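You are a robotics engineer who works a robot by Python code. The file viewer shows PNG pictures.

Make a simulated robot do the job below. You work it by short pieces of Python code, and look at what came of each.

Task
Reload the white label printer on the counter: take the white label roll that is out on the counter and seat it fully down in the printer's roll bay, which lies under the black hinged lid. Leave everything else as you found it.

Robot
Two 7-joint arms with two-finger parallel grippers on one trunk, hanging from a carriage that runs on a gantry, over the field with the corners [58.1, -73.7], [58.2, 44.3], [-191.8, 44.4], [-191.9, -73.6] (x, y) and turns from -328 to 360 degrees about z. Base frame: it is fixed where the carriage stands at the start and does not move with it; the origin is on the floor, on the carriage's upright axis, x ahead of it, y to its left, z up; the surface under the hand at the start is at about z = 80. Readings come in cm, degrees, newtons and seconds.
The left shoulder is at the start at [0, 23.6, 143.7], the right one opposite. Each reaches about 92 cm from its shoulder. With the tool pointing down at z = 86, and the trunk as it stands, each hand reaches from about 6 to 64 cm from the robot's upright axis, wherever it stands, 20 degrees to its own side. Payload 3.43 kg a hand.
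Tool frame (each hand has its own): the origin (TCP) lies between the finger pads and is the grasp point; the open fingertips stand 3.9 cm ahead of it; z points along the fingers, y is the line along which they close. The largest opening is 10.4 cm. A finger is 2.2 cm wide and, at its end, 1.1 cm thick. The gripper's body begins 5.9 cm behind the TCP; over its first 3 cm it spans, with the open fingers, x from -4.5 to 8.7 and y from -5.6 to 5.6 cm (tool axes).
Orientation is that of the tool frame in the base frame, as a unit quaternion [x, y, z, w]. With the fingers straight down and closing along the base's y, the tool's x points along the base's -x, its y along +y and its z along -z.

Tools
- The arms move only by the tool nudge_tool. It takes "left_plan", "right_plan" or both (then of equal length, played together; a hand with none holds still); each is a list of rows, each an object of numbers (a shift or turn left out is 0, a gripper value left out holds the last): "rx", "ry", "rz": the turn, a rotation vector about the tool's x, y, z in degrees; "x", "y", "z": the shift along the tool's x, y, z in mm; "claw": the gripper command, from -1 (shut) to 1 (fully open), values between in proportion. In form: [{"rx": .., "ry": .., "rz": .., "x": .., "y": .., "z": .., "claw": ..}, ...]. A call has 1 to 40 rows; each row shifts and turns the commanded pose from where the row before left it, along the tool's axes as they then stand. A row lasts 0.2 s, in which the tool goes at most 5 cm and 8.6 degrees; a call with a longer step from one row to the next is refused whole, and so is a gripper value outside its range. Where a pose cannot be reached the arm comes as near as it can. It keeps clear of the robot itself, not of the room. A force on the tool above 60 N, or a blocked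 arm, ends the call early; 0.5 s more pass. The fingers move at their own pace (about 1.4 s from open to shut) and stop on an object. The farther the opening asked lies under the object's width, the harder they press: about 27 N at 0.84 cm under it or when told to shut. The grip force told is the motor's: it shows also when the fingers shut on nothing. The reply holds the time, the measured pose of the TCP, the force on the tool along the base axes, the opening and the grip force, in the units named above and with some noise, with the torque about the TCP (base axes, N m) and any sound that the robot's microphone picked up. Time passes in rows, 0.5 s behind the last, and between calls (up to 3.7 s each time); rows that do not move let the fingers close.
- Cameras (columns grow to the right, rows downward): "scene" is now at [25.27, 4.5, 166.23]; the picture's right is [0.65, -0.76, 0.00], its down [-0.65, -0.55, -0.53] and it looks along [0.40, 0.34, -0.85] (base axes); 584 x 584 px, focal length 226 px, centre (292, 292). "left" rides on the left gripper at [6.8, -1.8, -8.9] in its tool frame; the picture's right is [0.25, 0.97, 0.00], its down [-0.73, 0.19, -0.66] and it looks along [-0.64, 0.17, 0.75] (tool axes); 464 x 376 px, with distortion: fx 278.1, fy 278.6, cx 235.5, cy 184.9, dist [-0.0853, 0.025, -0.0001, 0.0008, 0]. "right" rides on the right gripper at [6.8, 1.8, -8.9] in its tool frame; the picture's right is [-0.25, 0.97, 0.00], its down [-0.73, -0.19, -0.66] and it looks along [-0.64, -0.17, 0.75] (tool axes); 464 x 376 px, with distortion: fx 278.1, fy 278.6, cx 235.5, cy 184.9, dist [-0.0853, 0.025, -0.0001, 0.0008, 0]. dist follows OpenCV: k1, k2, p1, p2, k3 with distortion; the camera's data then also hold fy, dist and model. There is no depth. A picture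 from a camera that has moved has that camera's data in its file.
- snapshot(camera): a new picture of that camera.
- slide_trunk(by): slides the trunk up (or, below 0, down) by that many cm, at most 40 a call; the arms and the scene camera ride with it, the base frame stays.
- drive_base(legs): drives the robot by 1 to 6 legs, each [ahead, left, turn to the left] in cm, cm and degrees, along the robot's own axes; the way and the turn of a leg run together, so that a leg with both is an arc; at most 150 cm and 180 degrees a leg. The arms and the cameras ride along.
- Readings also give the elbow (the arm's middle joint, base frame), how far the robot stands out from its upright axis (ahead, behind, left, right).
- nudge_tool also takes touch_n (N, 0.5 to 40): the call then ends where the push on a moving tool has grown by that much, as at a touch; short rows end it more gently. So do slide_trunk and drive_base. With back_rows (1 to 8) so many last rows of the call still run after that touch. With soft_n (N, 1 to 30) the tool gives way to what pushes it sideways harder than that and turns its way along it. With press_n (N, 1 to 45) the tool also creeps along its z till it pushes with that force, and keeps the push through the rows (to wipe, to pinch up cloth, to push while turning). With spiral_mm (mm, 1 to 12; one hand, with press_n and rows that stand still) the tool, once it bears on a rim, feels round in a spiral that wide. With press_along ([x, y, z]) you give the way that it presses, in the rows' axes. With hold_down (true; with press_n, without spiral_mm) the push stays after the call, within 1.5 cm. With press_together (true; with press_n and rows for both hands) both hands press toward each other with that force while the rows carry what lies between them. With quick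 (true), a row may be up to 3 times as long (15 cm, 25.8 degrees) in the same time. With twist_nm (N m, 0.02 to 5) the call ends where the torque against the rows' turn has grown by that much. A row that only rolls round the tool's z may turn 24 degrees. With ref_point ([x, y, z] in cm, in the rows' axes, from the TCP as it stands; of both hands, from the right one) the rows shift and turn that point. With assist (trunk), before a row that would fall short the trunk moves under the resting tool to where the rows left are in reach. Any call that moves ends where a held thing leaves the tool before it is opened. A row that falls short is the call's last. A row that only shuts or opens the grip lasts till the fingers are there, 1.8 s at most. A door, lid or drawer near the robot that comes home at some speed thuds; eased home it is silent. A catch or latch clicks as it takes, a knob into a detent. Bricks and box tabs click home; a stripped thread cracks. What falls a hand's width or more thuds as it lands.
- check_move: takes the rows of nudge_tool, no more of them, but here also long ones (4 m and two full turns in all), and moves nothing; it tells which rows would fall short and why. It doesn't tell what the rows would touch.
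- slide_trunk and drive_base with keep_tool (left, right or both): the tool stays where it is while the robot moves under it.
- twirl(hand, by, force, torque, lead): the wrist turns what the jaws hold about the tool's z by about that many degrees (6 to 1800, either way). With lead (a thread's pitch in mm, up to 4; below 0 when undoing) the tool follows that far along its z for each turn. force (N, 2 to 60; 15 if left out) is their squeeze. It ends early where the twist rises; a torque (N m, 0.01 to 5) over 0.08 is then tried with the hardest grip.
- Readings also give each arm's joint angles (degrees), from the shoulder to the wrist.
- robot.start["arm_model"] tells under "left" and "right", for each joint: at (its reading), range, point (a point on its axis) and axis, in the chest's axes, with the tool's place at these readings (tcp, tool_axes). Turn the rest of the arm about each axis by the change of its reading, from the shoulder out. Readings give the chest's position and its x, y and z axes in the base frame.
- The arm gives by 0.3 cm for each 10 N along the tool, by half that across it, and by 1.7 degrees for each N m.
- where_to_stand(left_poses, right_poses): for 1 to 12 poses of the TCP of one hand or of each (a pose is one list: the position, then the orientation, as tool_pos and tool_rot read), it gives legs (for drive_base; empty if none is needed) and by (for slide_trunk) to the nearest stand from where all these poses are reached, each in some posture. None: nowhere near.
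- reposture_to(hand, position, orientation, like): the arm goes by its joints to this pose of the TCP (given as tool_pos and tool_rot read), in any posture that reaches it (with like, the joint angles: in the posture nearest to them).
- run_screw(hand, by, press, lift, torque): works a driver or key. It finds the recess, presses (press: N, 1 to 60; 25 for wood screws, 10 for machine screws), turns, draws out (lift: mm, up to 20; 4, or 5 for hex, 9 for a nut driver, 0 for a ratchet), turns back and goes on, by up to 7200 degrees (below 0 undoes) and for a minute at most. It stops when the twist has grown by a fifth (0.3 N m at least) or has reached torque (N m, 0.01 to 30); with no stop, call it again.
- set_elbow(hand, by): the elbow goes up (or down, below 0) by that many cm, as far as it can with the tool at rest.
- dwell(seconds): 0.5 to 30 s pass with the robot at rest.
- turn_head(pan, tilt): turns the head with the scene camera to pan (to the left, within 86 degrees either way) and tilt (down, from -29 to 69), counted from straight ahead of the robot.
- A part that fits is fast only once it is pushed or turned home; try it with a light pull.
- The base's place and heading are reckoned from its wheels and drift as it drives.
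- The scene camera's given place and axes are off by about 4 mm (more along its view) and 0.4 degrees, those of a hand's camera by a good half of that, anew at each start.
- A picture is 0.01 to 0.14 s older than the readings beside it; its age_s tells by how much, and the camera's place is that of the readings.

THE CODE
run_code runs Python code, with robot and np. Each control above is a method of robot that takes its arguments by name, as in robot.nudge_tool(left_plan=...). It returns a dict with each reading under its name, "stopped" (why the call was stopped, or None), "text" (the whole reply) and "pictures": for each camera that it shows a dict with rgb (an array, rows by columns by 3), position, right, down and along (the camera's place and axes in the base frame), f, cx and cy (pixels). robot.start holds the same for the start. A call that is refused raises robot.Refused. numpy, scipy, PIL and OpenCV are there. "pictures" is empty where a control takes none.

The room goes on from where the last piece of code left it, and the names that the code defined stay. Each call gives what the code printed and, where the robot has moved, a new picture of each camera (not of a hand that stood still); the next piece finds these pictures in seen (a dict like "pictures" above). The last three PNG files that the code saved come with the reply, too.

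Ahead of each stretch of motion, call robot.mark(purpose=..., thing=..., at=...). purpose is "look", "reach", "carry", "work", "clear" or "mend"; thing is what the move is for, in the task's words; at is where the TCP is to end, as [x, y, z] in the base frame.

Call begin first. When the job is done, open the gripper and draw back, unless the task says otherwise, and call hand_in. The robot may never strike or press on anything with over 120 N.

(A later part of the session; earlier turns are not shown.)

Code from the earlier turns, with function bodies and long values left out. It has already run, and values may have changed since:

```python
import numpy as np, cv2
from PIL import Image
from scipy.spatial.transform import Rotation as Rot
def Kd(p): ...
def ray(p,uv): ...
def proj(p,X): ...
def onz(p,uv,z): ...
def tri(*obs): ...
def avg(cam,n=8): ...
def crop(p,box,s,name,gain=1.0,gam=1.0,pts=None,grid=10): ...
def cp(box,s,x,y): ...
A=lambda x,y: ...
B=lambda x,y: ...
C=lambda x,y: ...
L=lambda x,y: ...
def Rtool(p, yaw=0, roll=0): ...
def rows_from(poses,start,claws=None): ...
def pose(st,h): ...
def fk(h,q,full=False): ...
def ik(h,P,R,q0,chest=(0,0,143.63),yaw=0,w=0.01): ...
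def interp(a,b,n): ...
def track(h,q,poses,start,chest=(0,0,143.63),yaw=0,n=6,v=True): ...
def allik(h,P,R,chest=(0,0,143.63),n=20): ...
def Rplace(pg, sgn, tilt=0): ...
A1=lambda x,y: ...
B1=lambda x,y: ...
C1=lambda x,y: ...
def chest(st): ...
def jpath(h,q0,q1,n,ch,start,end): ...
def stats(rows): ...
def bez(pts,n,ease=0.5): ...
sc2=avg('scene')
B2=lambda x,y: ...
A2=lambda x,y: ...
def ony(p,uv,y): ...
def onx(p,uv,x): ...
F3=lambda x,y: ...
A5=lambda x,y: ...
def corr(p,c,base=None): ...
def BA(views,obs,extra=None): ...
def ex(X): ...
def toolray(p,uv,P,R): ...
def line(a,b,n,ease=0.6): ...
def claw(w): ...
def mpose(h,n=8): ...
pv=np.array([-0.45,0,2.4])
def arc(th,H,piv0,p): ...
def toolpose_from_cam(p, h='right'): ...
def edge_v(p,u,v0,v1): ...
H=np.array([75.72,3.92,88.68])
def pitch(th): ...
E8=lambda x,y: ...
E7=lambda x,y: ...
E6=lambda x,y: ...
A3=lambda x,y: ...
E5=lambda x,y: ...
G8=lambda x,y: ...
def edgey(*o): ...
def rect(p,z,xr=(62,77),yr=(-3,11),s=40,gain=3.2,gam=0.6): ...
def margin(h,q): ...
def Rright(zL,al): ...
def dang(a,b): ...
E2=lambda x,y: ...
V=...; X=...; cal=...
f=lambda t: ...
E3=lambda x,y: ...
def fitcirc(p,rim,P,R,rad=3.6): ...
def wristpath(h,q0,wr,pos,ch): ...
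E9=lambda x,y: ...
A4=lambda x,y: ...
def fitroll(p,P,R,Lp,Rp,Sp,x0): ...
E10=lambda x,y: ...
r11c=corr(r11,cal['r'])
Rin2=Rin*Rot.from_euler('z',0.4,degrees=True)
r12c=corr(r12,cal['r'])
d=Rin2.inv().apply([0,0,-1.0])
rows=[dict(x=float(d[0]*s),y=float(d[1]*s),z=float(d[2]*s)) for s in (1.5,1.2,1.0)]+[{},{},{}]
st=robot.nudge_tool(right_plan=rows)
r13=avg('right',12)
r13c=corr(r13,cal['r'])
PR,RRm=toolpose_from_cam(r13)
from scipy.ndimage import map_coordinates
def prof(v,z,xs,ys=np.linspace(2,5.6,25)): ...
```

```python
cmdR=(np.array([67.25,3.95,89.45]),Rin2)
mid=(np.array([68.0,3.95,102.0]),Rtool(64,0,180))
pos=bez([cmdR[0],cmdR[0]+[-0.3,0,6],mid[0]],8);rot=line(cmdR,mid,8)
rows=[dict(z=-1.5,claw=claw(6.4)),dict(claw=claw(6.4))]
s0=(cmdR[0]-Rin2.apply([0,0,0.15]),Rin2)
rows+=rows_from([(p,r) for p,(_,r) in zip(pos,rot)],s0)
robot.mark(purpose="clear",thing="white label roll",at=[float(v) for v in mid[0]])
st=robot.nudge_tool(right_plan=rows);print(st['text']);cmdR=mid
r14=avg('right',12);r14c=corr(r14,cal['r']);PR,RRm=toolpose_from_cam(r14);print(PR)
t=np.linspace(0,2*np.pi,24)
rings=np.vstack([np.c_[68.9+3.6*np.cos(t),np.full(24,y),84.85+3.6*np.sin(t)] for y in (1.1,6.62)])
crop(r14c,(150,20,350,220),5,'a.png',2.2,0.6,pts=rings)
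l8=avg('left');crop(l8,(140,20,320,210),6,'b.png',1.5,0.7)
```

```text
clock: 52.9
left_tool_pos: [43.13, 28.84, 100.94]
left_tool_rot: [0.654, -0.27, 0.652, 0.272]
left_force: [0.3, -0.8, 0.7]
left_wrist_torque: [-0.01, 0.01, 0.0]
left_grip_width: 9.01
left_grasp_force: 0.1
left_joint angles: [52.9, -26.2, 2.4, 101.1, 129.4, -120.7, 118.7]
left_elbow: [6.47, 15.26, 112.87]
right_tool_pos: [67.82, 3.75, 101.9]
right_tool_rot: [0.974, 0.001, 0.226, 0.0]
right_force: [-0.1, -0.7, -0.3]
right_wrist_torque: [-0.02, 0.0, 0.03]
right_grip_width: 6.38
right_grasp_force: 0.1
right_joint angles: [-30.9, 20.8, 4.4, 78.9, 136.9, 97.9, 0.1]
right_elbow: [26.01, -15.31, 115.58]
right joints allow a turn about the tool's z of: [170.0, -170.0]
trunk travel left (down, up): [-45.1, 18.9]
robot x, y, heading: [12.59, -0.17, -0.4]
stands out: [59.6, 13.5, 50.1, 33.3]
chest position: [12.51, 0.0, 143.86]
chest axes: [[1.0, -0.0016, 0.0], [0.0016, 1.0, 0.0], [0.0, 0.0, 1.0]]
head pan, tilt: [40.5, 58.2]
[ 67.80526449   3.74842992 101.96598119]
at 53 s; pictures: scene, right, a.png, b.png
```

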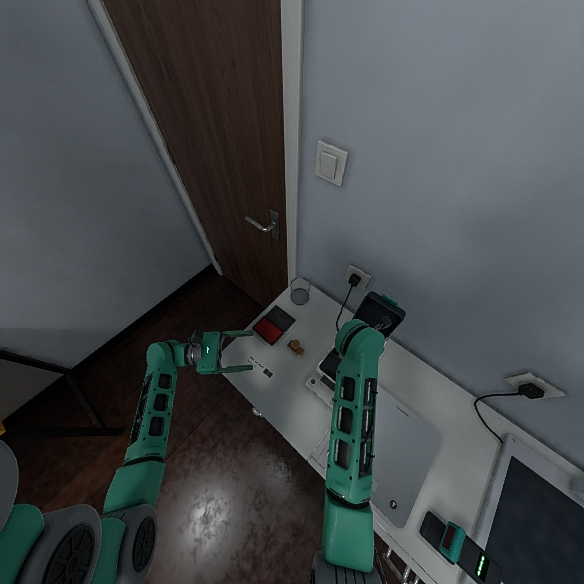

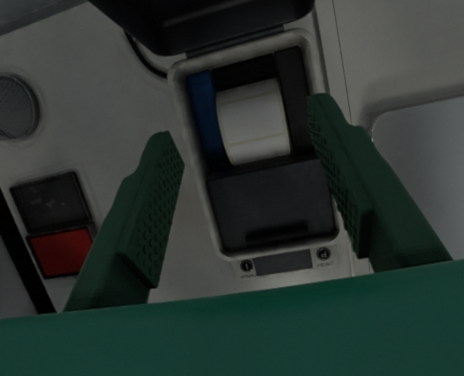

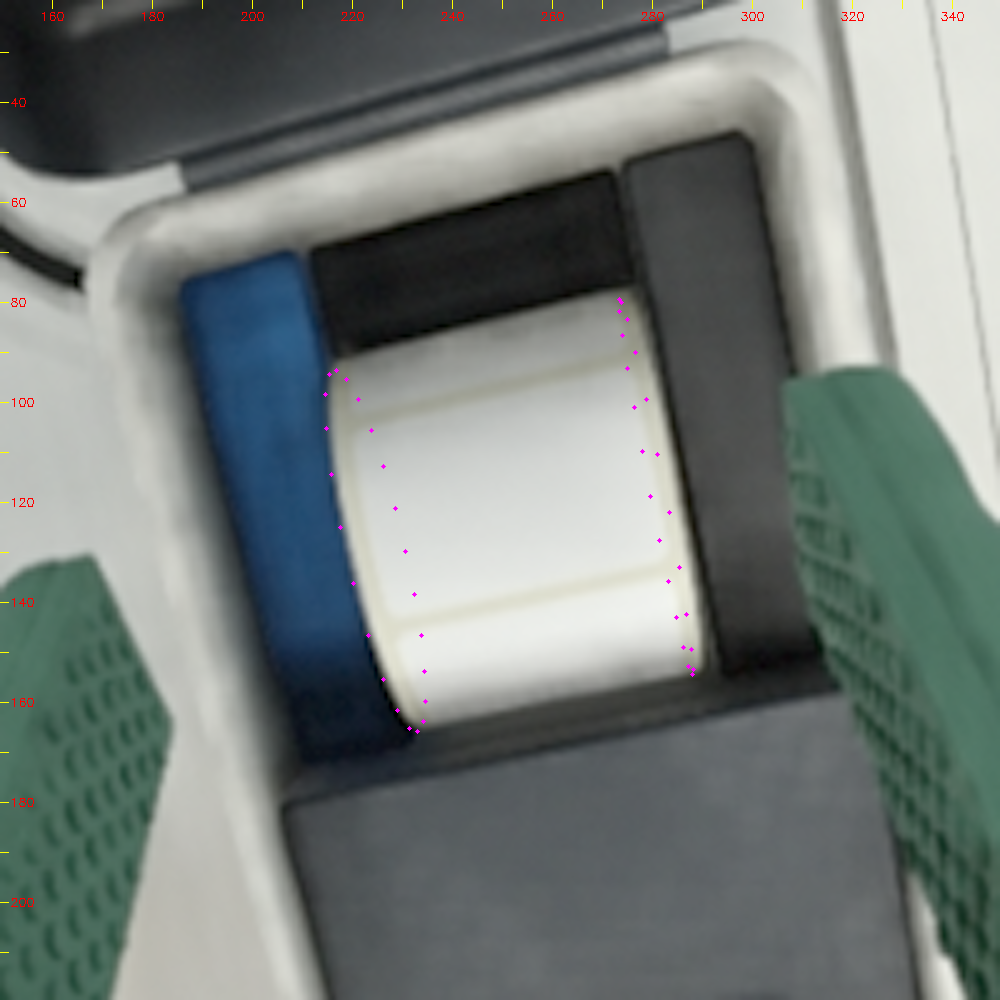

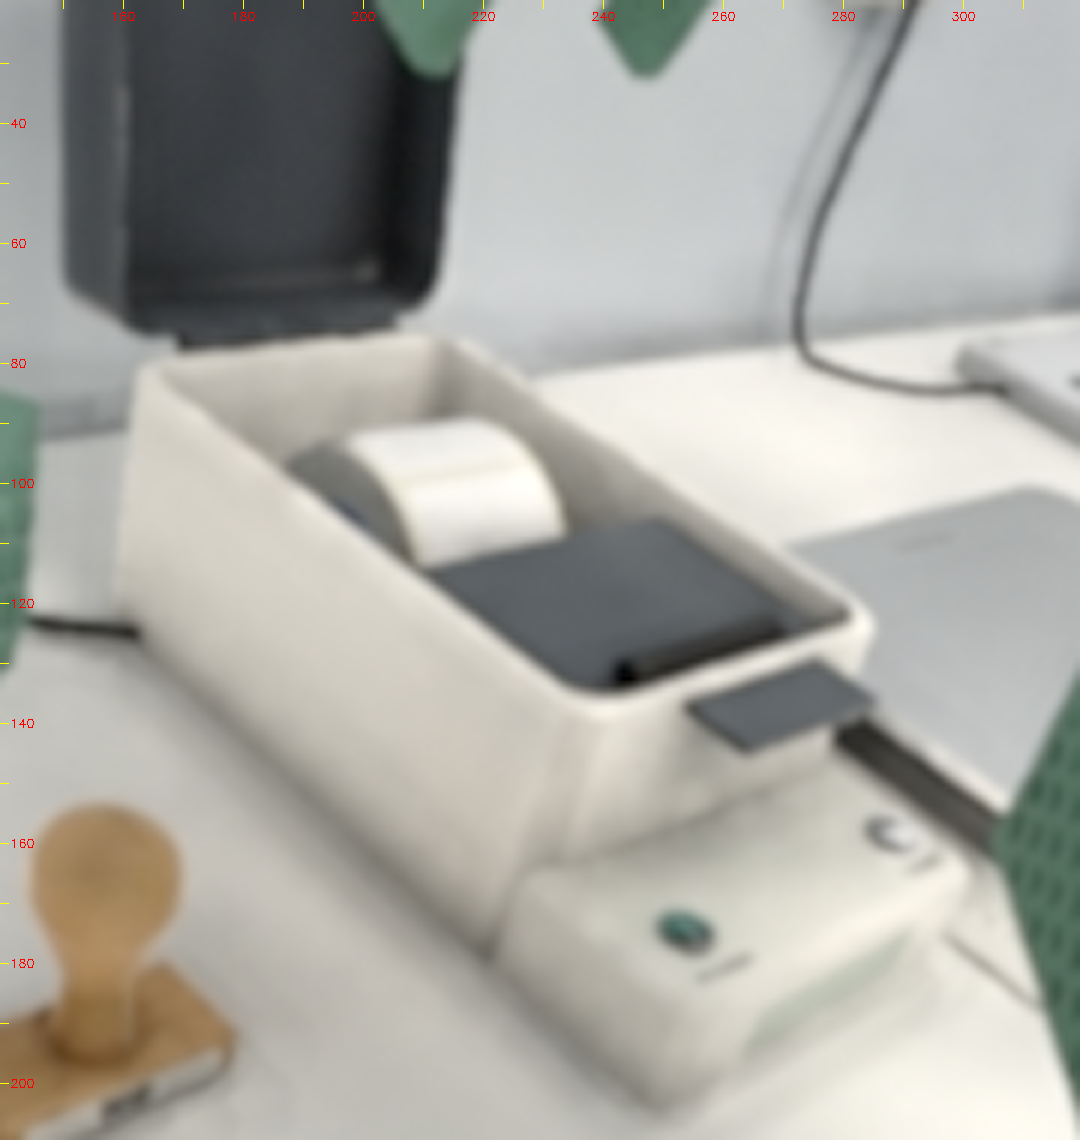

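```python
print('tab L top',tri((V['r8'],G8(224,118)),(V['sc4'],A4(695,95))))
print('tab R top',tri((V['r8'],G8(490,32)),(V['sc4'],A4(828,175))))
print('tab L root',tri((V['r8'],G8(252,178)),(V['sc4'],A4(678,125))))
print('tab R root',tri((V['r8'],G8(508,100)),(V['sc4'],A4(812,205))))
print(ony(V['r8'],G8(252,178),6.3),ony(V['r8'],G8(508,100),1.27))
def rotH(p,th): return H+Rot.from_euler('y',th,degrees=True).apply(np.array(p)-H)
for th in (98,100,102,104):
    print(th,rotH([56.63,6.3,90.8],th).round(2),proj(V['r8'],[rotH([56.63,6.3,90.8],th),rotH([56.63,1.27,90.8],th)]).round(1).tolist())
print(G8(252,178),G8(508,100))
```

```text
tab L top (array([ 81.59,   6.25, 108.61]), [array([-0.5, -0.8]), array([-0.1,  0.2])])
tab R top (array([ 81.35,   1.46, 109.1 ]), [array([-0.7, -0.8]), array([-0. ,  0.2])])
tab L root (array([ 80.72,   6.14, 107.96]), [array([-0. , -0.1]), array([-0.,  0.])])
tab R root (array([ 80.17,   1.36, 108.97]), [array([0.1, 0. ]), array([-0., -0.])])
[ 81.     6.3  107.49] [ 79.58   1.27 110.  ]
98 [ 80.48   6.3  107.29] [[164.9, 52.1], [231.8, 33.0]]
100 [ 81.12   6.3  107.11] [[164.5, 44.8], [230.6, 25.6]]
102 [ 81.76   6.3  106.91] [[164.2, 37.9], [229.5, 18.7]]
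104 [ 82.4    6.3  106.69] [[164.0, 31.4], [228.4, 12.2]]
(162.625, 44.125) (226.625, 24.625)
at 53 s; pictures: none, as the robot has not moved
```

```python
Ro=Rtool(56,0,180);gp=np.array([80.68,3.88,110.28])
pre=(gp-Ro.apply([0,0,2.0]),Ro)
pos=bez([cmdR[0],cmdR[0]+[1,0,9],pre[0]+[-3.5,0,3.5],pre[0]],11);rot=line(cmdR,pre,11)
path=[(p,r) for p,(_,r) in zip(pos,rot)]
for P_,R_ in path:
    cn=P_+R_.apply([-1.1,0,3.1])-H;print(P_.round(1),'radial %.1f normal %.1f'%(cn[0]*.174+cn[2]*.985,cn[0]*.985-cn[2]*.174))
rows=rows_from(path,cmdR);print(stats(rows))
c_=robot.check_move(right_plan=rows)['text'];print(c_)
if 'every row is in reach' in c_:
    robot.mark(purpose="reach",thing="tab of the black hinged lid",at=[float(v) for v in pre[0]])
    st=robot.nudge_tool(right_plan=rows);print(st['text']);cmdR=pre
    r15=avg('right',12);r15c=corr(r15,cal['r']);PR,RRm=toolpose_from_cam(r15);print(PR,pre[0])
    tabpts=[rotH([x,y,z],100) for x in (55.4,56.63) for y in (1.27,6.3) for z in (90.82,91.39)]
    crop(r15c,(130,60,370,260),5,'a.png',2.5,0.6,pts=tabpts)
```

```text
[ 68.2   3.9 103.5] radial 10.1 normal -9.0
[ 68.7   3.9 105.4] radial 12.1 normal -8.8
[ 69.5   3.9 107.4] radial 14.2 normal -8.3
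[ 70.6   3.9 109.3] radial 16.4 normal -7.5
[ 72.1   3.9 111. ] radial 18.2 normal -6.4
[ 73.6   3.9 112.2] radial 19.7 normal -5.0
[ 75.2   3.9 112.9] radial 20.7 normal -3.5
[ 76.7   3.9 113.1] radial 21.2 normal -2.0
[ 78.    3.9 112.9] radial 21.3 normal -0.7
[ 78.9   3.9 112.5] radial 21.0 normal 0.4
[ 79.6   3.9 111.9] radial 20.6 normal 1.1
(11, np.float64(22.4530592833783), np.float64(0.9436513899323836))
every row is in reach
clock: 55.6
left_tool_pos: [43.14, 28.84, 100.95]
left_tool_rot: [0.655, -0.269, 0.651, 0.271]
left_force: [0.2, 1.0, 0.6]
left_wrist_torque: [-0.02, -0.01, -0.01]
left_grip_width: 9.01
left_grasp_force: 0.0
left_joint angles: [52.9, -26.2, 2.4, 101.1, 129.4, -120.7, 118.6]
left_elbow: [6.47, 15.26, 112.87]
right_tool_pos: [79.59, 3.72, 111.78]
right_tool_rot: [0.956, 0.002, 0.292, 0.001]
right_force: [-1.6, 0.0, -0.3]
right_wrist_torque: [0.01, 0.01, 0.0]
right_grip_width: 6.38
right_grasp_force: 0.0
right_joint angles: [-26.5, 40.1, 4.0, 62.4, 138.3, 90.5, -0.9]
right_elbow: [34.51, -12.85, 122.46]
right joints allow a turn about the tool's z of: [170.0, -170.0]
trunk travel left (down, up): [-45.1, 18.9]
robot x, y, heading: [12.59, -0.16, -0.4]
stands out: [69.8, 13.5, 50.1, 33.1]
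chest position: [12.52, 0.01, 143.86]
chest axes: [[1.0, -0.0016, 0.0001], [0.0016, 1.0, 0.0], [-0.0001, 0.0, 1.0]]
head pan, tilt: [40.5, 58.2]
[ 79.53355267   3.80954611 111.5902192 ] [ 79.56161419   3.88       111.93807515]
at 56 s; pictures: scene, right, a.png
```

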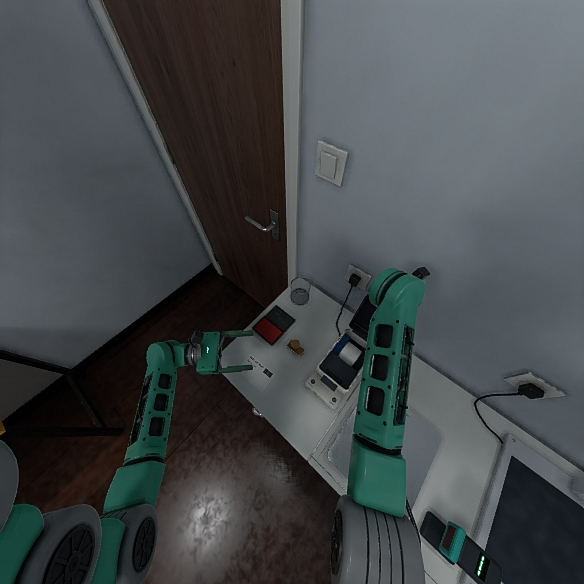

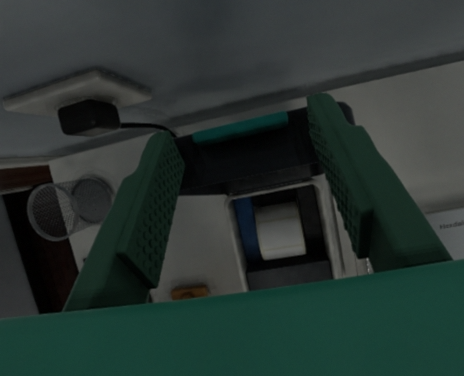

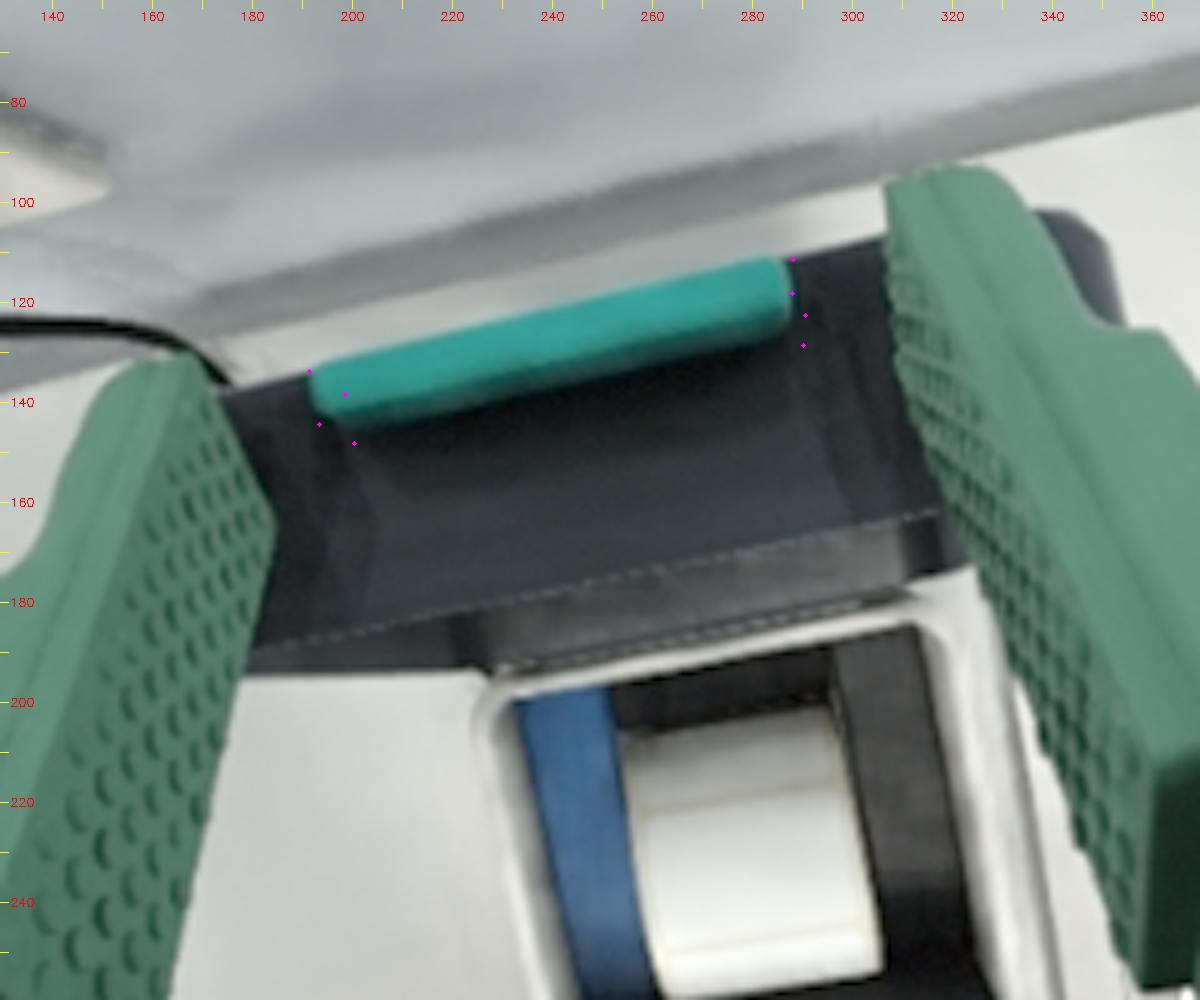

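```python
D=np.array([1.17,0.07,-1.38])
path=[(cmdR[0]+D*u,Ro) for u in (0.35,0.65,0.87,1)]
rows=rows_from(path,cmdR,[claw(5.8),None,None,None])+[dict(claw=claw(4.4))]
robot.mark(purpose="reach",thing="tab of the black hinged lid",at=[80.7,3.85,110.3])
st=robot.nudge_tool(right_plan=rows,touch_n=5);print(st['text']);cmdR=path[-1]
r16=avg('right',12);PR,RRm=toolpose_from_cam(r16);print(PR,PR+RRm.apply(pv))
crop(r16,(100,0,400,320),4,'a.png',2,0.6)
```

```text
clock: 57.8
left_tool_pos: [43.13, 28.84, 100.95]
left_tool_rot: [0.655, -0.27, 0.651, 0.272]
left_force: [-0.5, -0.1, 0.0]
left_wrist_torque: [-0.01, 0.01, -0.02]
left_grip_width: 9.01
left_grasp_force: 0.1
left_joint angles: [52.9, -26.2, 2.4, 101.1, 129.4, -120.7, 118.6]
left_elbow: [6.47, 15.26, 112.87]
right_tool_pos: [80.69, 3.83, 110.43]
right_tool_rot: [0.956, 0.002, 0.292, 0.002]
right_force: [0.0, -0.2, -0.7]
right_wrist_torque: [0.04, -0.01, 0.05]
right_grip_width: 5.02
right_grasp_force: 17.1
right_joint angles: [-26.2, 43.0, 2.2, 58.2, 139.8, 86.4, 1.2]
right_elbow: [35.12, -12.81, 123.13]
right joints allow a turn about the tool's z of: [170.0, -170.0]
trunk travel left (down, up): [-45.1, 18.9]
robot x, y, heading: [12.59, -0.16, -0.4]
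stands out: [70.8, 13.5, 50.1, 33.1]
chest position: [12.52, 0.0, 143.86]
chest axes: [[1.0, -0.0016, 0.0], [0.0016, 1.0, 0.0], [0.0, 0.0, 1.0]]
head pan, tilt: [40.5, 58.2]
[ 80.71190105   3.94783171 110.49004683] [ 81.68391079   3.93891748 108.2500429 ]
at 58 s; pictures: scene, right, a.png
```

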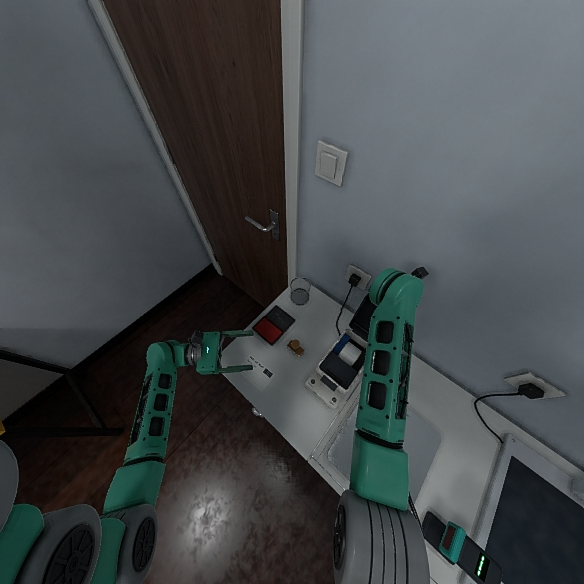

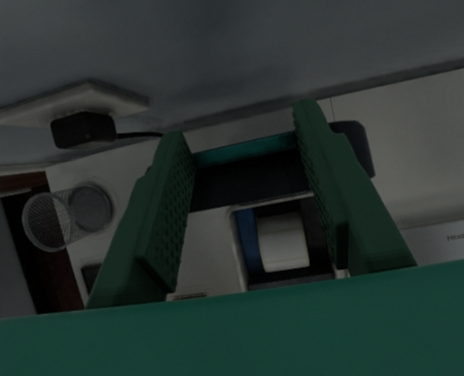

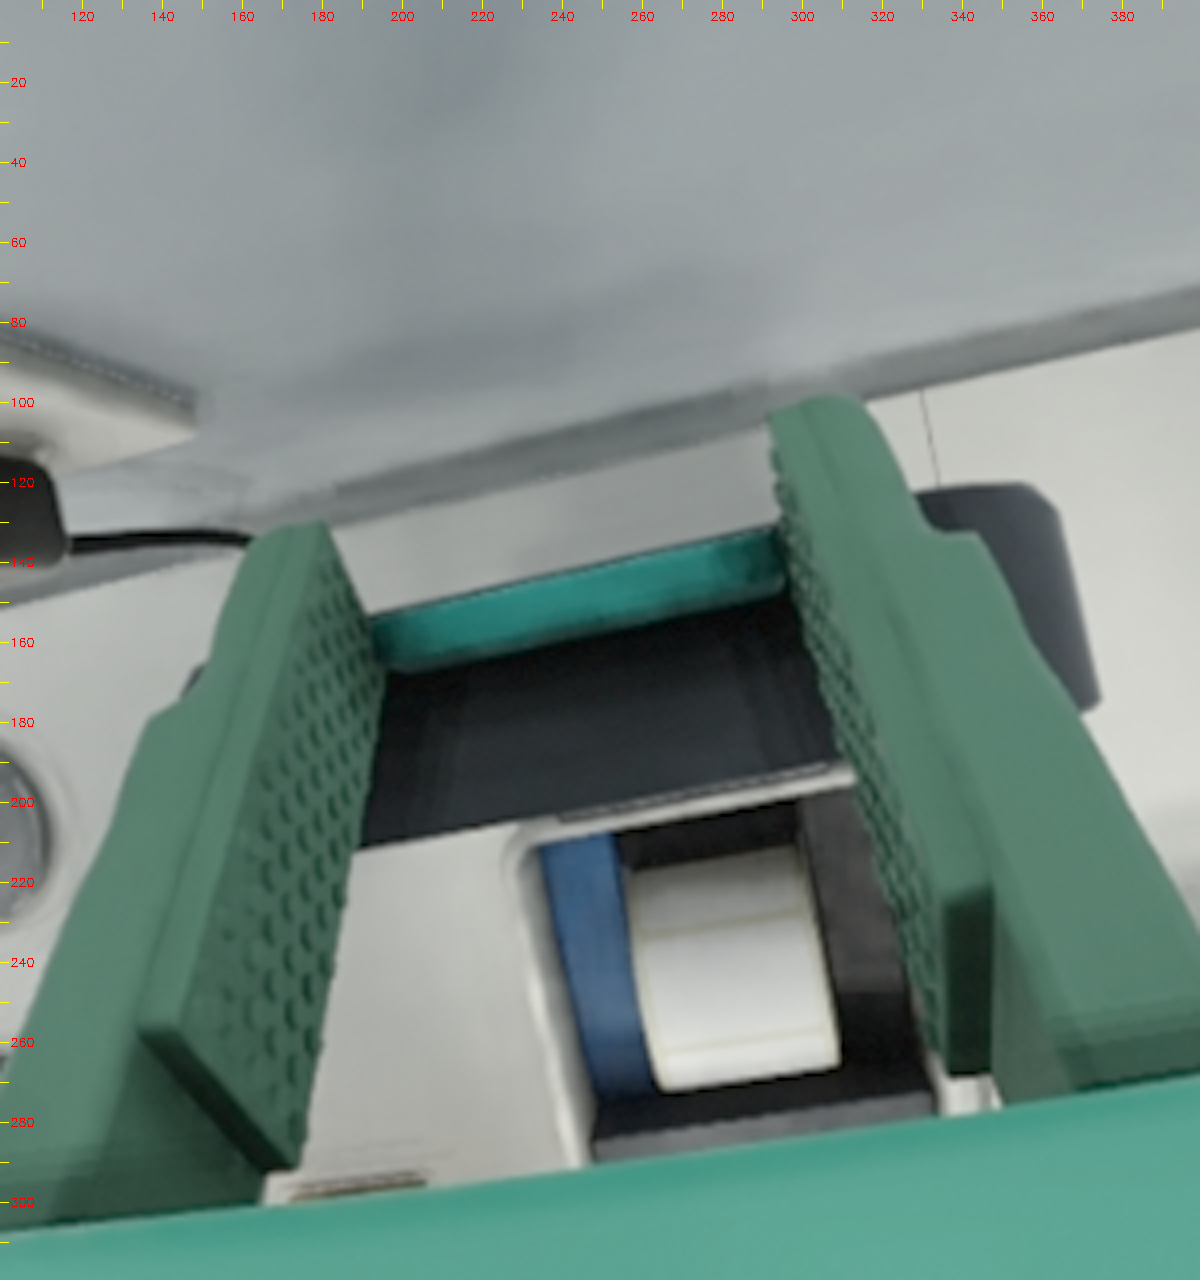

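```python
pv2=np.array([-0.6,0,2.55]);c0=PR+RRm.apply(pv2)-H;a0=np.degrees(np.arctan2(c0[2],-c0[0]));rr0=np.hypot(c0[0],c0[2]);print(a0,rr0)
def arc2(th):
    r=np.interp(th,[0,78,100],[rr0-0.15,rr0-0.15,rr0]);a=np.radians(a0-100+th)
    p=np.interp(th,[0,27,45,60,75,88,100],[5,29,45,54,58,58,56]);R=Rtool(p,0,180)
    return np.array([H[0]-r*np.cos(a),3.88,H[2]+r*np.sin(a)])-R.apply(pv2),R
ths=[98.5,96,92.5,88.5,84,79,74,69,64,59,54,49,44,39,34,29,24,19.5,15.5,12,9,7,6]
path=[arc2(t) for t in ths];rows=rows_from(path,arc2(100));print(stats(rows),arc2(0)[0])
c_=robot.check_move(right_plan=rows)['text'];print(c_)
if 'every row is in reach' in c_:
    robot.mark(purpose="work",thing="black hinged lid: close it",at=[float(v) for v in arc2(0)[0]])
    st=robot.nudge_tool(right_plan=rows,soft_n=2);print(st['text'])
    r17=avg('right',12);PR,RRm=toolpose_from_cam(r17);c1=PR+RRm.apply(pv2)-H;print(PR,path[-1][0],np.degrees(np.arctan2(c1[2],-c1[0]))-a0+100,np.hypot(c1[0],c1[2]))
    crop(r17,(120,0,360,240),5,'a.png',2,0.6)
    l9=avg('left');crop(l9,(140,20,320,210),6,'b.png',1.5,0.7)
```

```text
107.01145035570569 20.24766668314756
(23, np.float64(19.552371450801054), np.float64(4.4444444444444535)) [53.28462512  3.88       91.95323987]
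every row is in reach
clock: 62.7
left_tool_pos: [43.1, 28.86, 100.94]
left_tool_rot: [0.655, -0.27, 0.651, 0.272]
left_force: [0.3, -0.3, 0.6]
left_wrist_torque: [0.02, -0.01, 0.01]
left_grip_width: 9.01
left_grasp_force: 0.1
left_joint angles: [52.9, -26.2, 2.4, 101.1, 129.3, -120.7, 118.6]
left_elbow: [6.47, 15.26, 112.87]
right_tool_pos: [53.62, 3.72, 94.18]
right_tool_rot: [0.766, -0.001, 0.642, -0.003]
right_force: [0.0, 0.5, -0.3]
right_wrist_torque: [0.07, -0.02, 0.23]
right_grip_width: 5.02
right_grasp_force: 16.9
right_joint angles: [-53.6, -6.0, -6.5, 88.0, 75.1, 61.1, 84.6]
right_elbow: [11.68, -24.91, 110.91]
right joints allow a turn about the tool's z of: [80.0, -260.0]
trunk travel left (down, up): [-45.1, 18.9]
robot x, y, heading: [12.59, -0.17, -0.4]
stands out: [44.3, 13.6, 50.1, 33.5]
chest position: [12.5, 0.02, 143.86]
chest axes: [[1.0, -0.0016, -0.0002], [0.0016, 1.0, 0.0002], [0.0002, -0.0002, 1.0]]
head pan, tilt: [40.5, 58.2]
[53.62096803  3.8352515  94.1103835 ] [53.73732269  3.88       94.25257843] 5.561586989446511 20.17771073928595
at 63 s; pictures: scene, right, left, a.png, b.png
```

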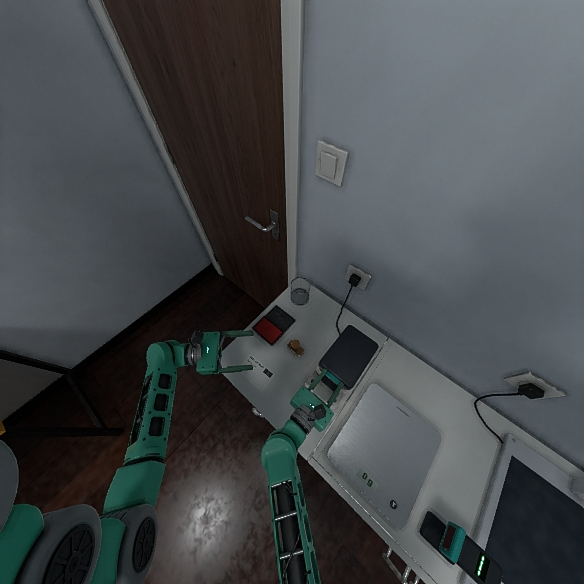

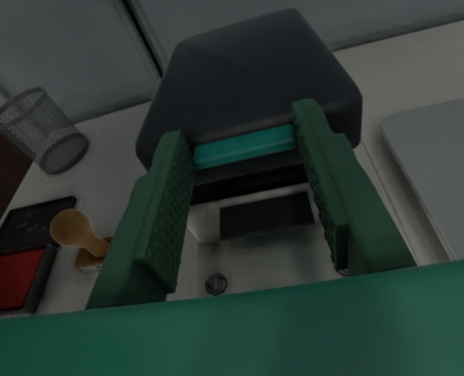

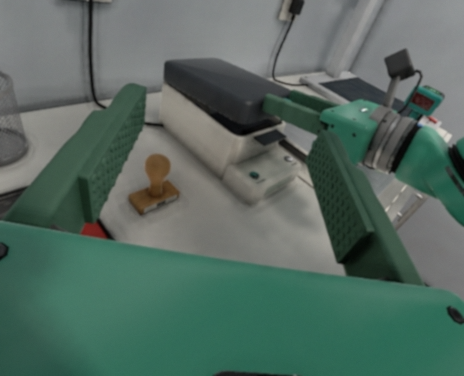

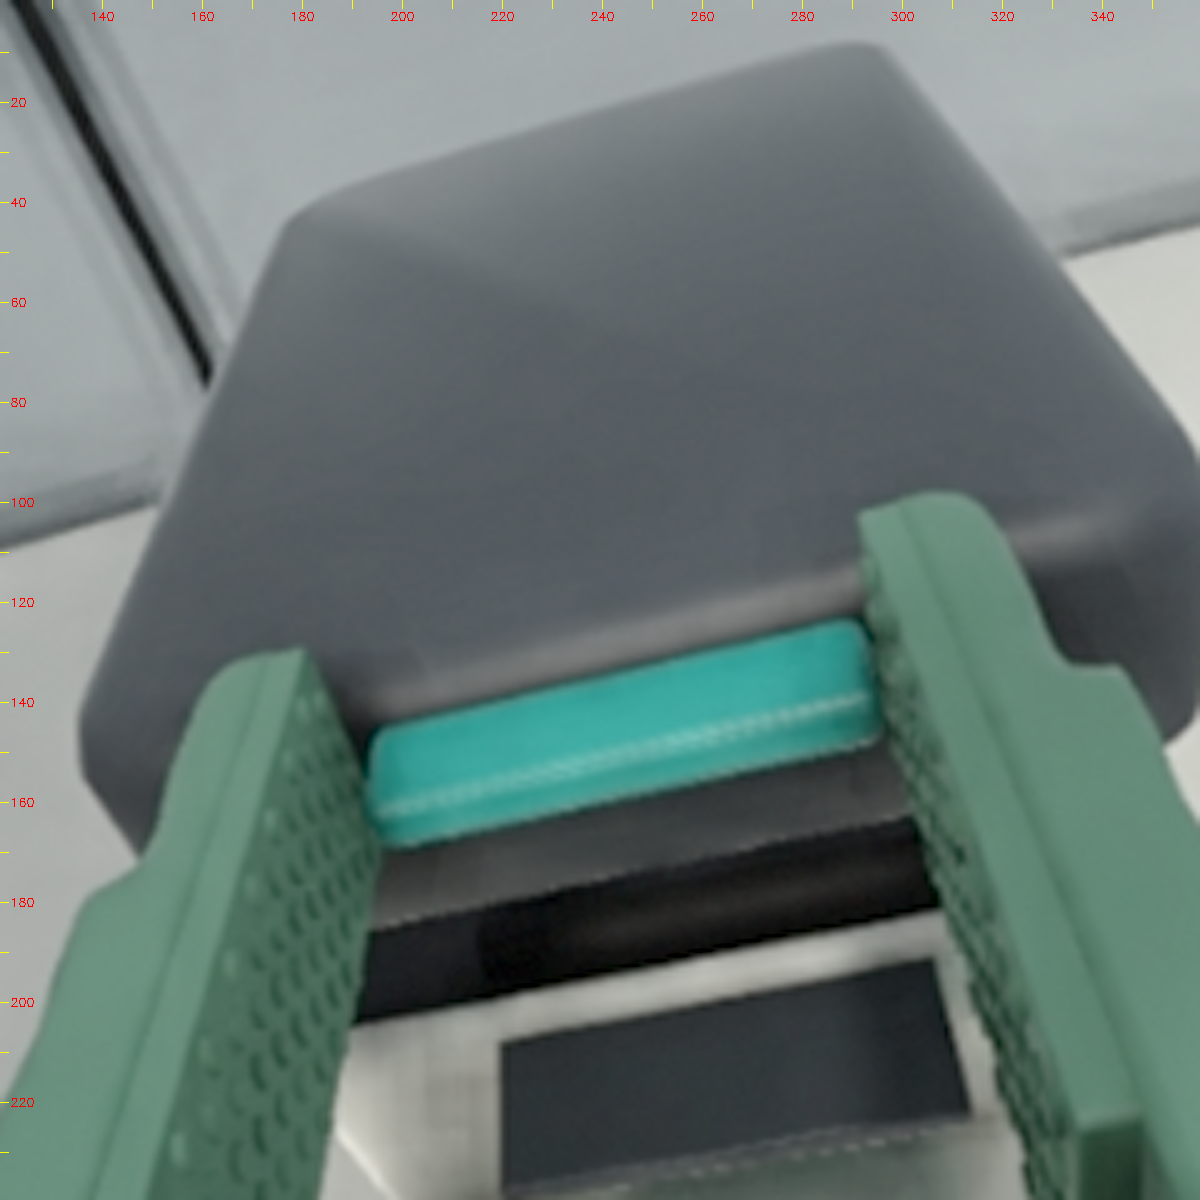

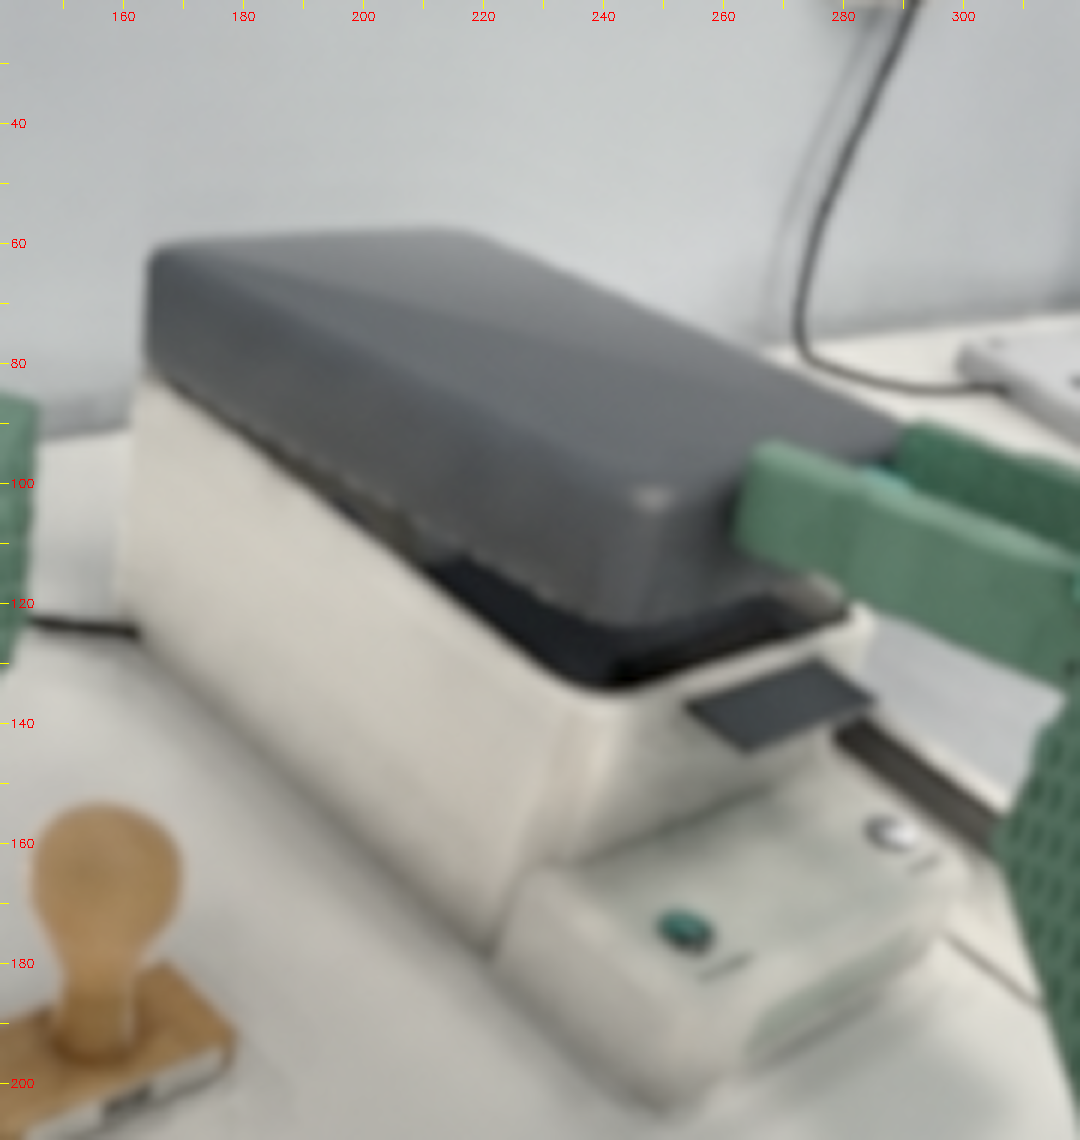

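```python
ths=[4.6,3.4,2.4,1.6,0.9,0.3,-0.2,-0.7,-1.2,-1.6]
path=[arc2(t) for t in ths];rows=rows_from(path,arc2(5.8))
robot.mark(purpose="work",thing="black hinged lid: close it",at=[float(v) for v in arc2(0)[0]])
st=robot.nudge_tool(right_plan=rows,touch_n=6);print(st['text'])
r18=avg('right',12);PR,RRm=toolpose_from_cam(r18);c1=PR+RRm.apply(pv2)-H;print(PR,np.degrees(np.arctan2(c1[2],-c1[0]))-a0+100)
crop(r18,(120,0,360,240),5,'a.png',2,0.6)
l10=avg('left');crop(l10,(140,20,320,210),6,'b.png',1.5,0.7)
```

```text
clock: 65.0
left_tool_pos: [43.1, 28.88, 100.94]
left_tool_rot: [0.654, -0.271, 0.652, 0.272]
left_force: [-0.6, -1.1, 1.0]
left_wrist_torque: [-0.01, -0.04, 0.02]
left_grip_width: 9.01
left_grasp_force: 0.1
left_joint angles: [52.9, -26.2, 2.4, 101.1, 129.4, -120.7, 118.7]
left_elbow: [6.47, 15.26, 112.87]
right_tool_pos: [53.36, 3.78, 91.9]
right_tool_rot: [0.737, -0.001, 0.676, -0.003]
right_force: [-1.4, 1.2, 0.0]
right_wrist_torque: [0.0, -0.04, -0.13]
right_grip_width: 5.02
right_grasp_force: 15.8
right_joint angles: [-54.5, -2.4, -9.0, 80.1, 63.1, 64.5, 95.5]
right_elbow: [12.35, -23.56, 110.99]
right joints allow a turn about the tool's z of: [70.0, -270.0]
trunk travel left (down, up): [-45.1, 18.9]
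robot x, y, heading: [12.62, -0.08, 0.1]
stands out: [43.8, 13.5, 50.1, 33.5]
chest position: [12.5, 0.02, 143.85]
chest axes: [[1.0, -0.0015, -0.0002], [0.0015, 1.0, 0.0002], [0.0002, -0.0002, 1.0]]
head pan, tilt: [40.5, 58.2]
heard: click
stopped in row 9 (right hand): the force on the tool changed by as much as was asked; the commanded pose now lies on the row's line, as far along as the tool got
[53.1401134   3.94145748 91.90240423] -0.18274469326526344
at 65 s; pictures: scene, right, a.png, b.png
```

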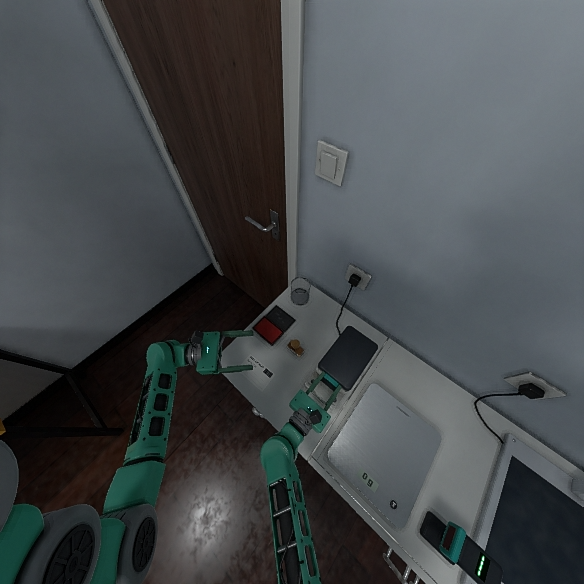

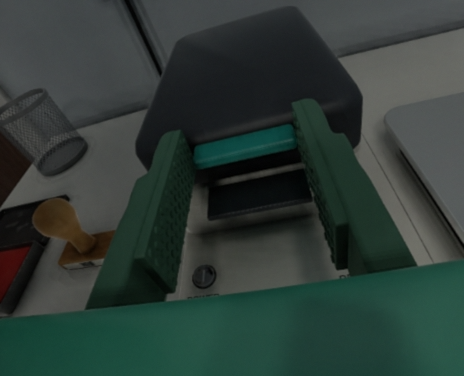

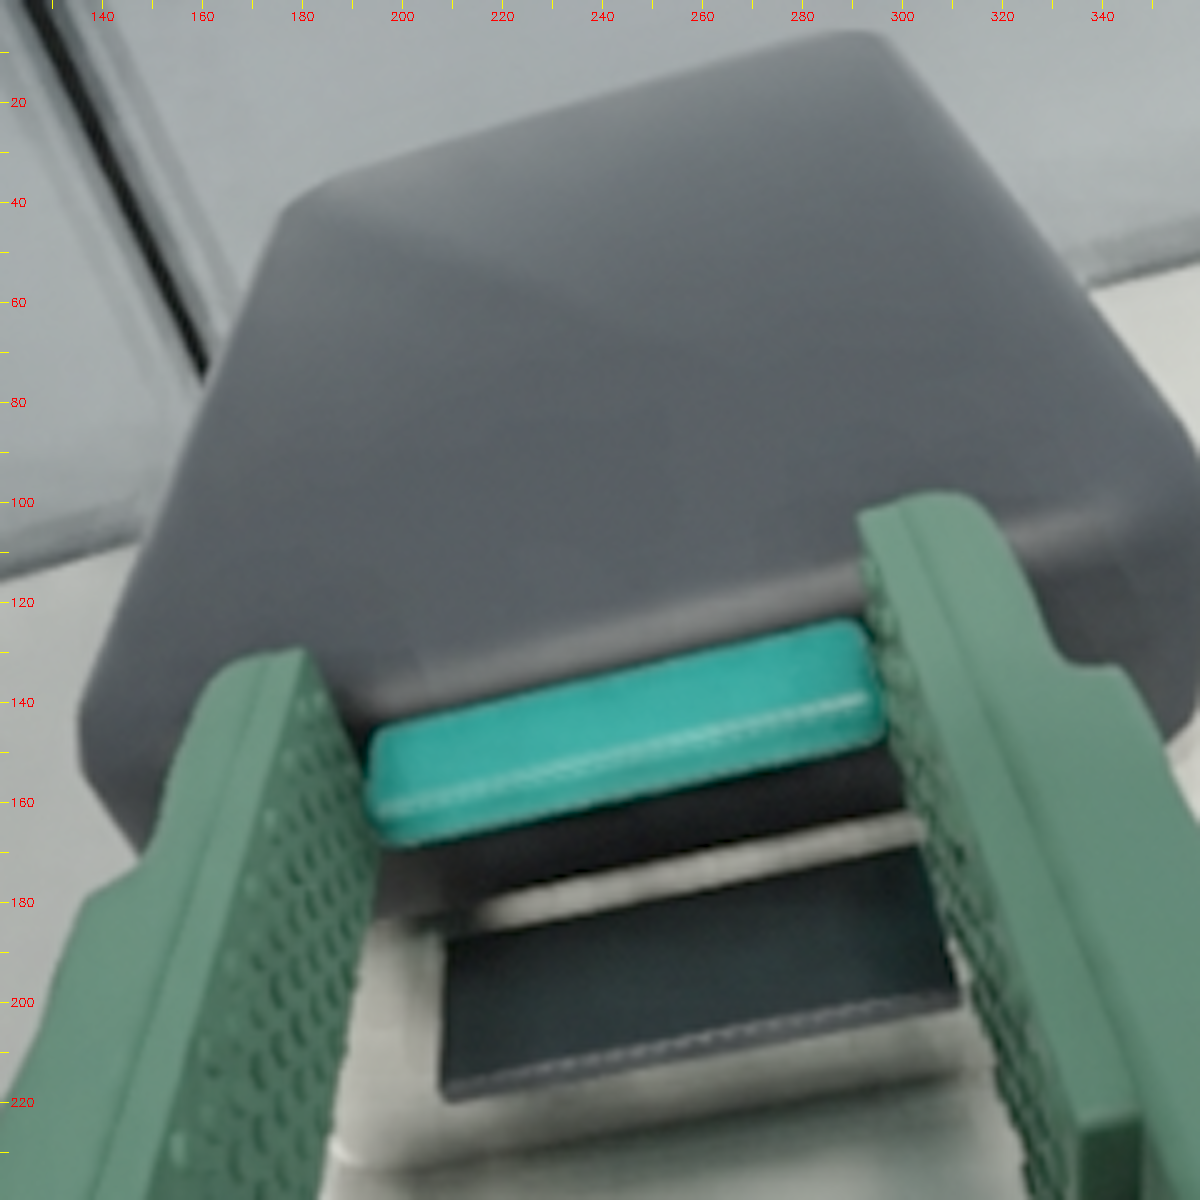

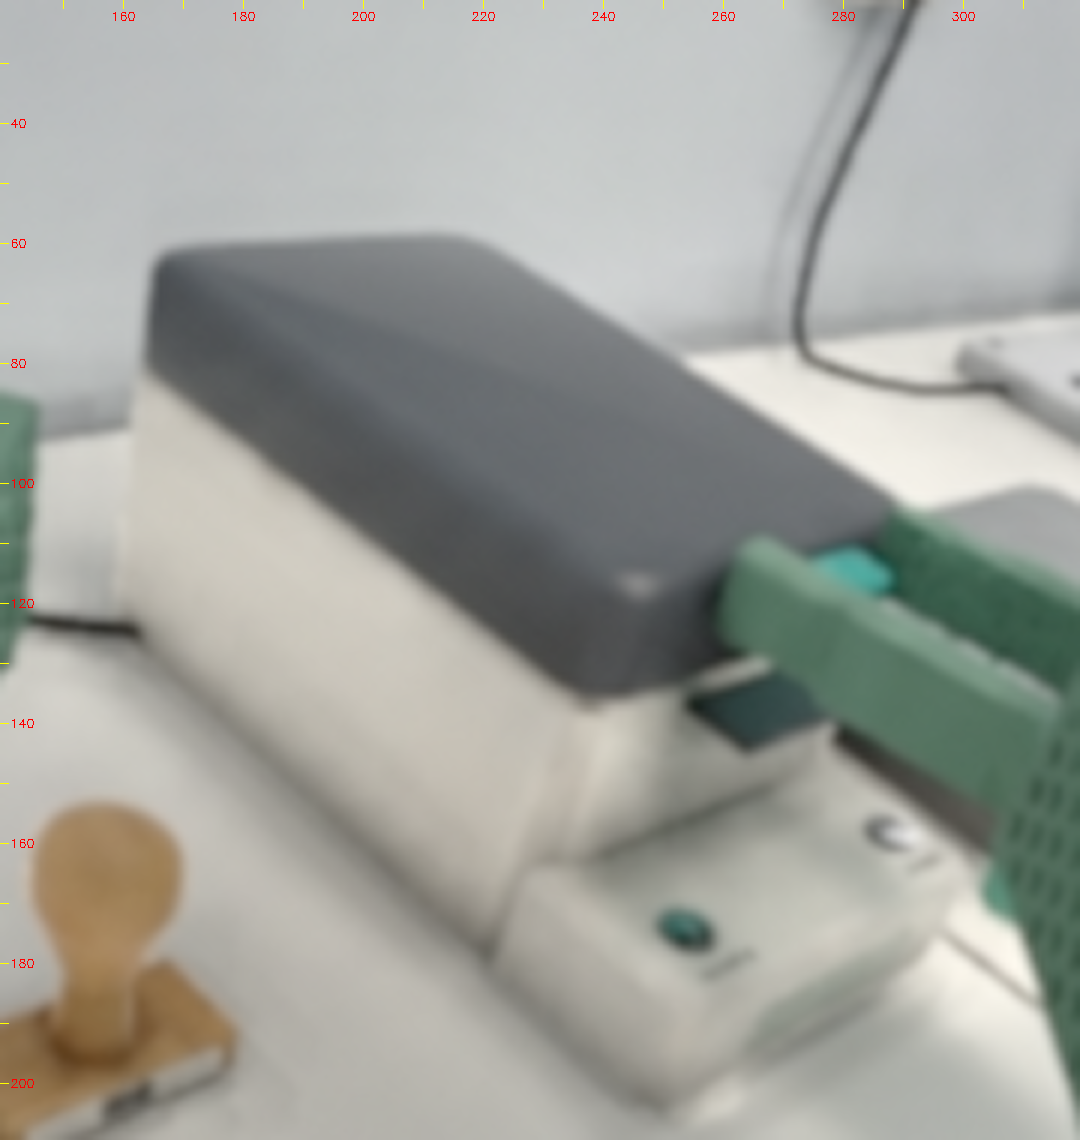

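```python
s0=(np.array([53.3,3.85,91.9]),Rtool(5,0,180));end=(np.array([44.0,1.5,99.0]),Rtool(25,0,180))
pos=bez([s0[0],s0[0]+[-5,0,0.8],end[0]],8);rot=line(s0,end,8)
rows=[dict(claw=claw(6.2))]+rows_from([(p,r) for p,(_,r) in zip(pos,rot)],s0,[None,None]+[1.0]*6)
c_=robot.check_move(right_plan=rows)['text'];print(c_)
if 'every row is in reach' in c_:
    robot.mark(purpose="clear",thing="black hinged lid",at=[44.0,1.5,99.0])
    st=robot.nudge_tool(right_plan=rows);print(st['text'])
    sc5=avg('scene');r19=avg('right')
    crop(sc2,(205,260,405,420),4,'t0.png',1.3,0.8);crop(sc5,(205,260,405,420),4,'t1.png',1.3,0.8)
    Image.fromarray(np.hstack([np.array(Image.open('t0.png')),np.array(Image.open('t1.png'))])).save('a.png')
    crop(corr(r19,cal['r']),(100,0,340,200),5,'b.png',2,0.6,pts=[X[n] for n in ('tabFL','tabFR','tabBL','tabBR','lipL','lipR','power','print')])
    crop(avg('left'),(140,20,320,210),5,'c.png',1.5,0.7)
```

```text
every row is in reach
clock: 67.7
left_tool_pos: [43.13, 28.85, 100.95]
left_tool_rot: [0.655, -0.27, 0.652, 0.271]
left_force: [0.2, -0.2, 0.1]
left_wrist_torque: [0.02, -0.01, -0.01]
left_grip_width: 9.01
left_grasp_force: 0.0
left_joint angles: [52.9, -26.2, 2.4, 101.1, 129.4, -120.7, 118.7]
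left_elbow: [6.47, 15.26, 112.87]
right_tool_pos: [43.99, 1.27, 99.1]
right_tool_rot: [0.842, 0.0, 0.539, -0.004]
right_force: [0.3, -0.6, -0.4]
right_wrist_torque: [-0.06, 0.0, -0.01]
right_grip_width: 10.41
right_grasp_force: 0.0
right_joint angles: [-64.3, -24.6, 0.4, 112.9, 94.7, 77.7, 58.1]
right_elbow: [8.22, -32.62, 112.63]
right joints allow a turn about the tool's z of: [110.0, -230.0]
trunk travel left (down, up): [-45.1, 18.9]
robot x, y, heading: [12.61, -0.08, 0.1]
stands out: [37.2, 13.5, 50.1, 39.4]
chest position: [12.51, 0.0, 143.86]
chest axes: [[1.0, -0.0016, 0.0], [0.0016, 1.0, 0.0], [0.0, 0.0, 1.0]]
head pan, tilt: [40.5, 58.2]
at 68 s; pictures: scene, right, a.png, b.png, c.png
```

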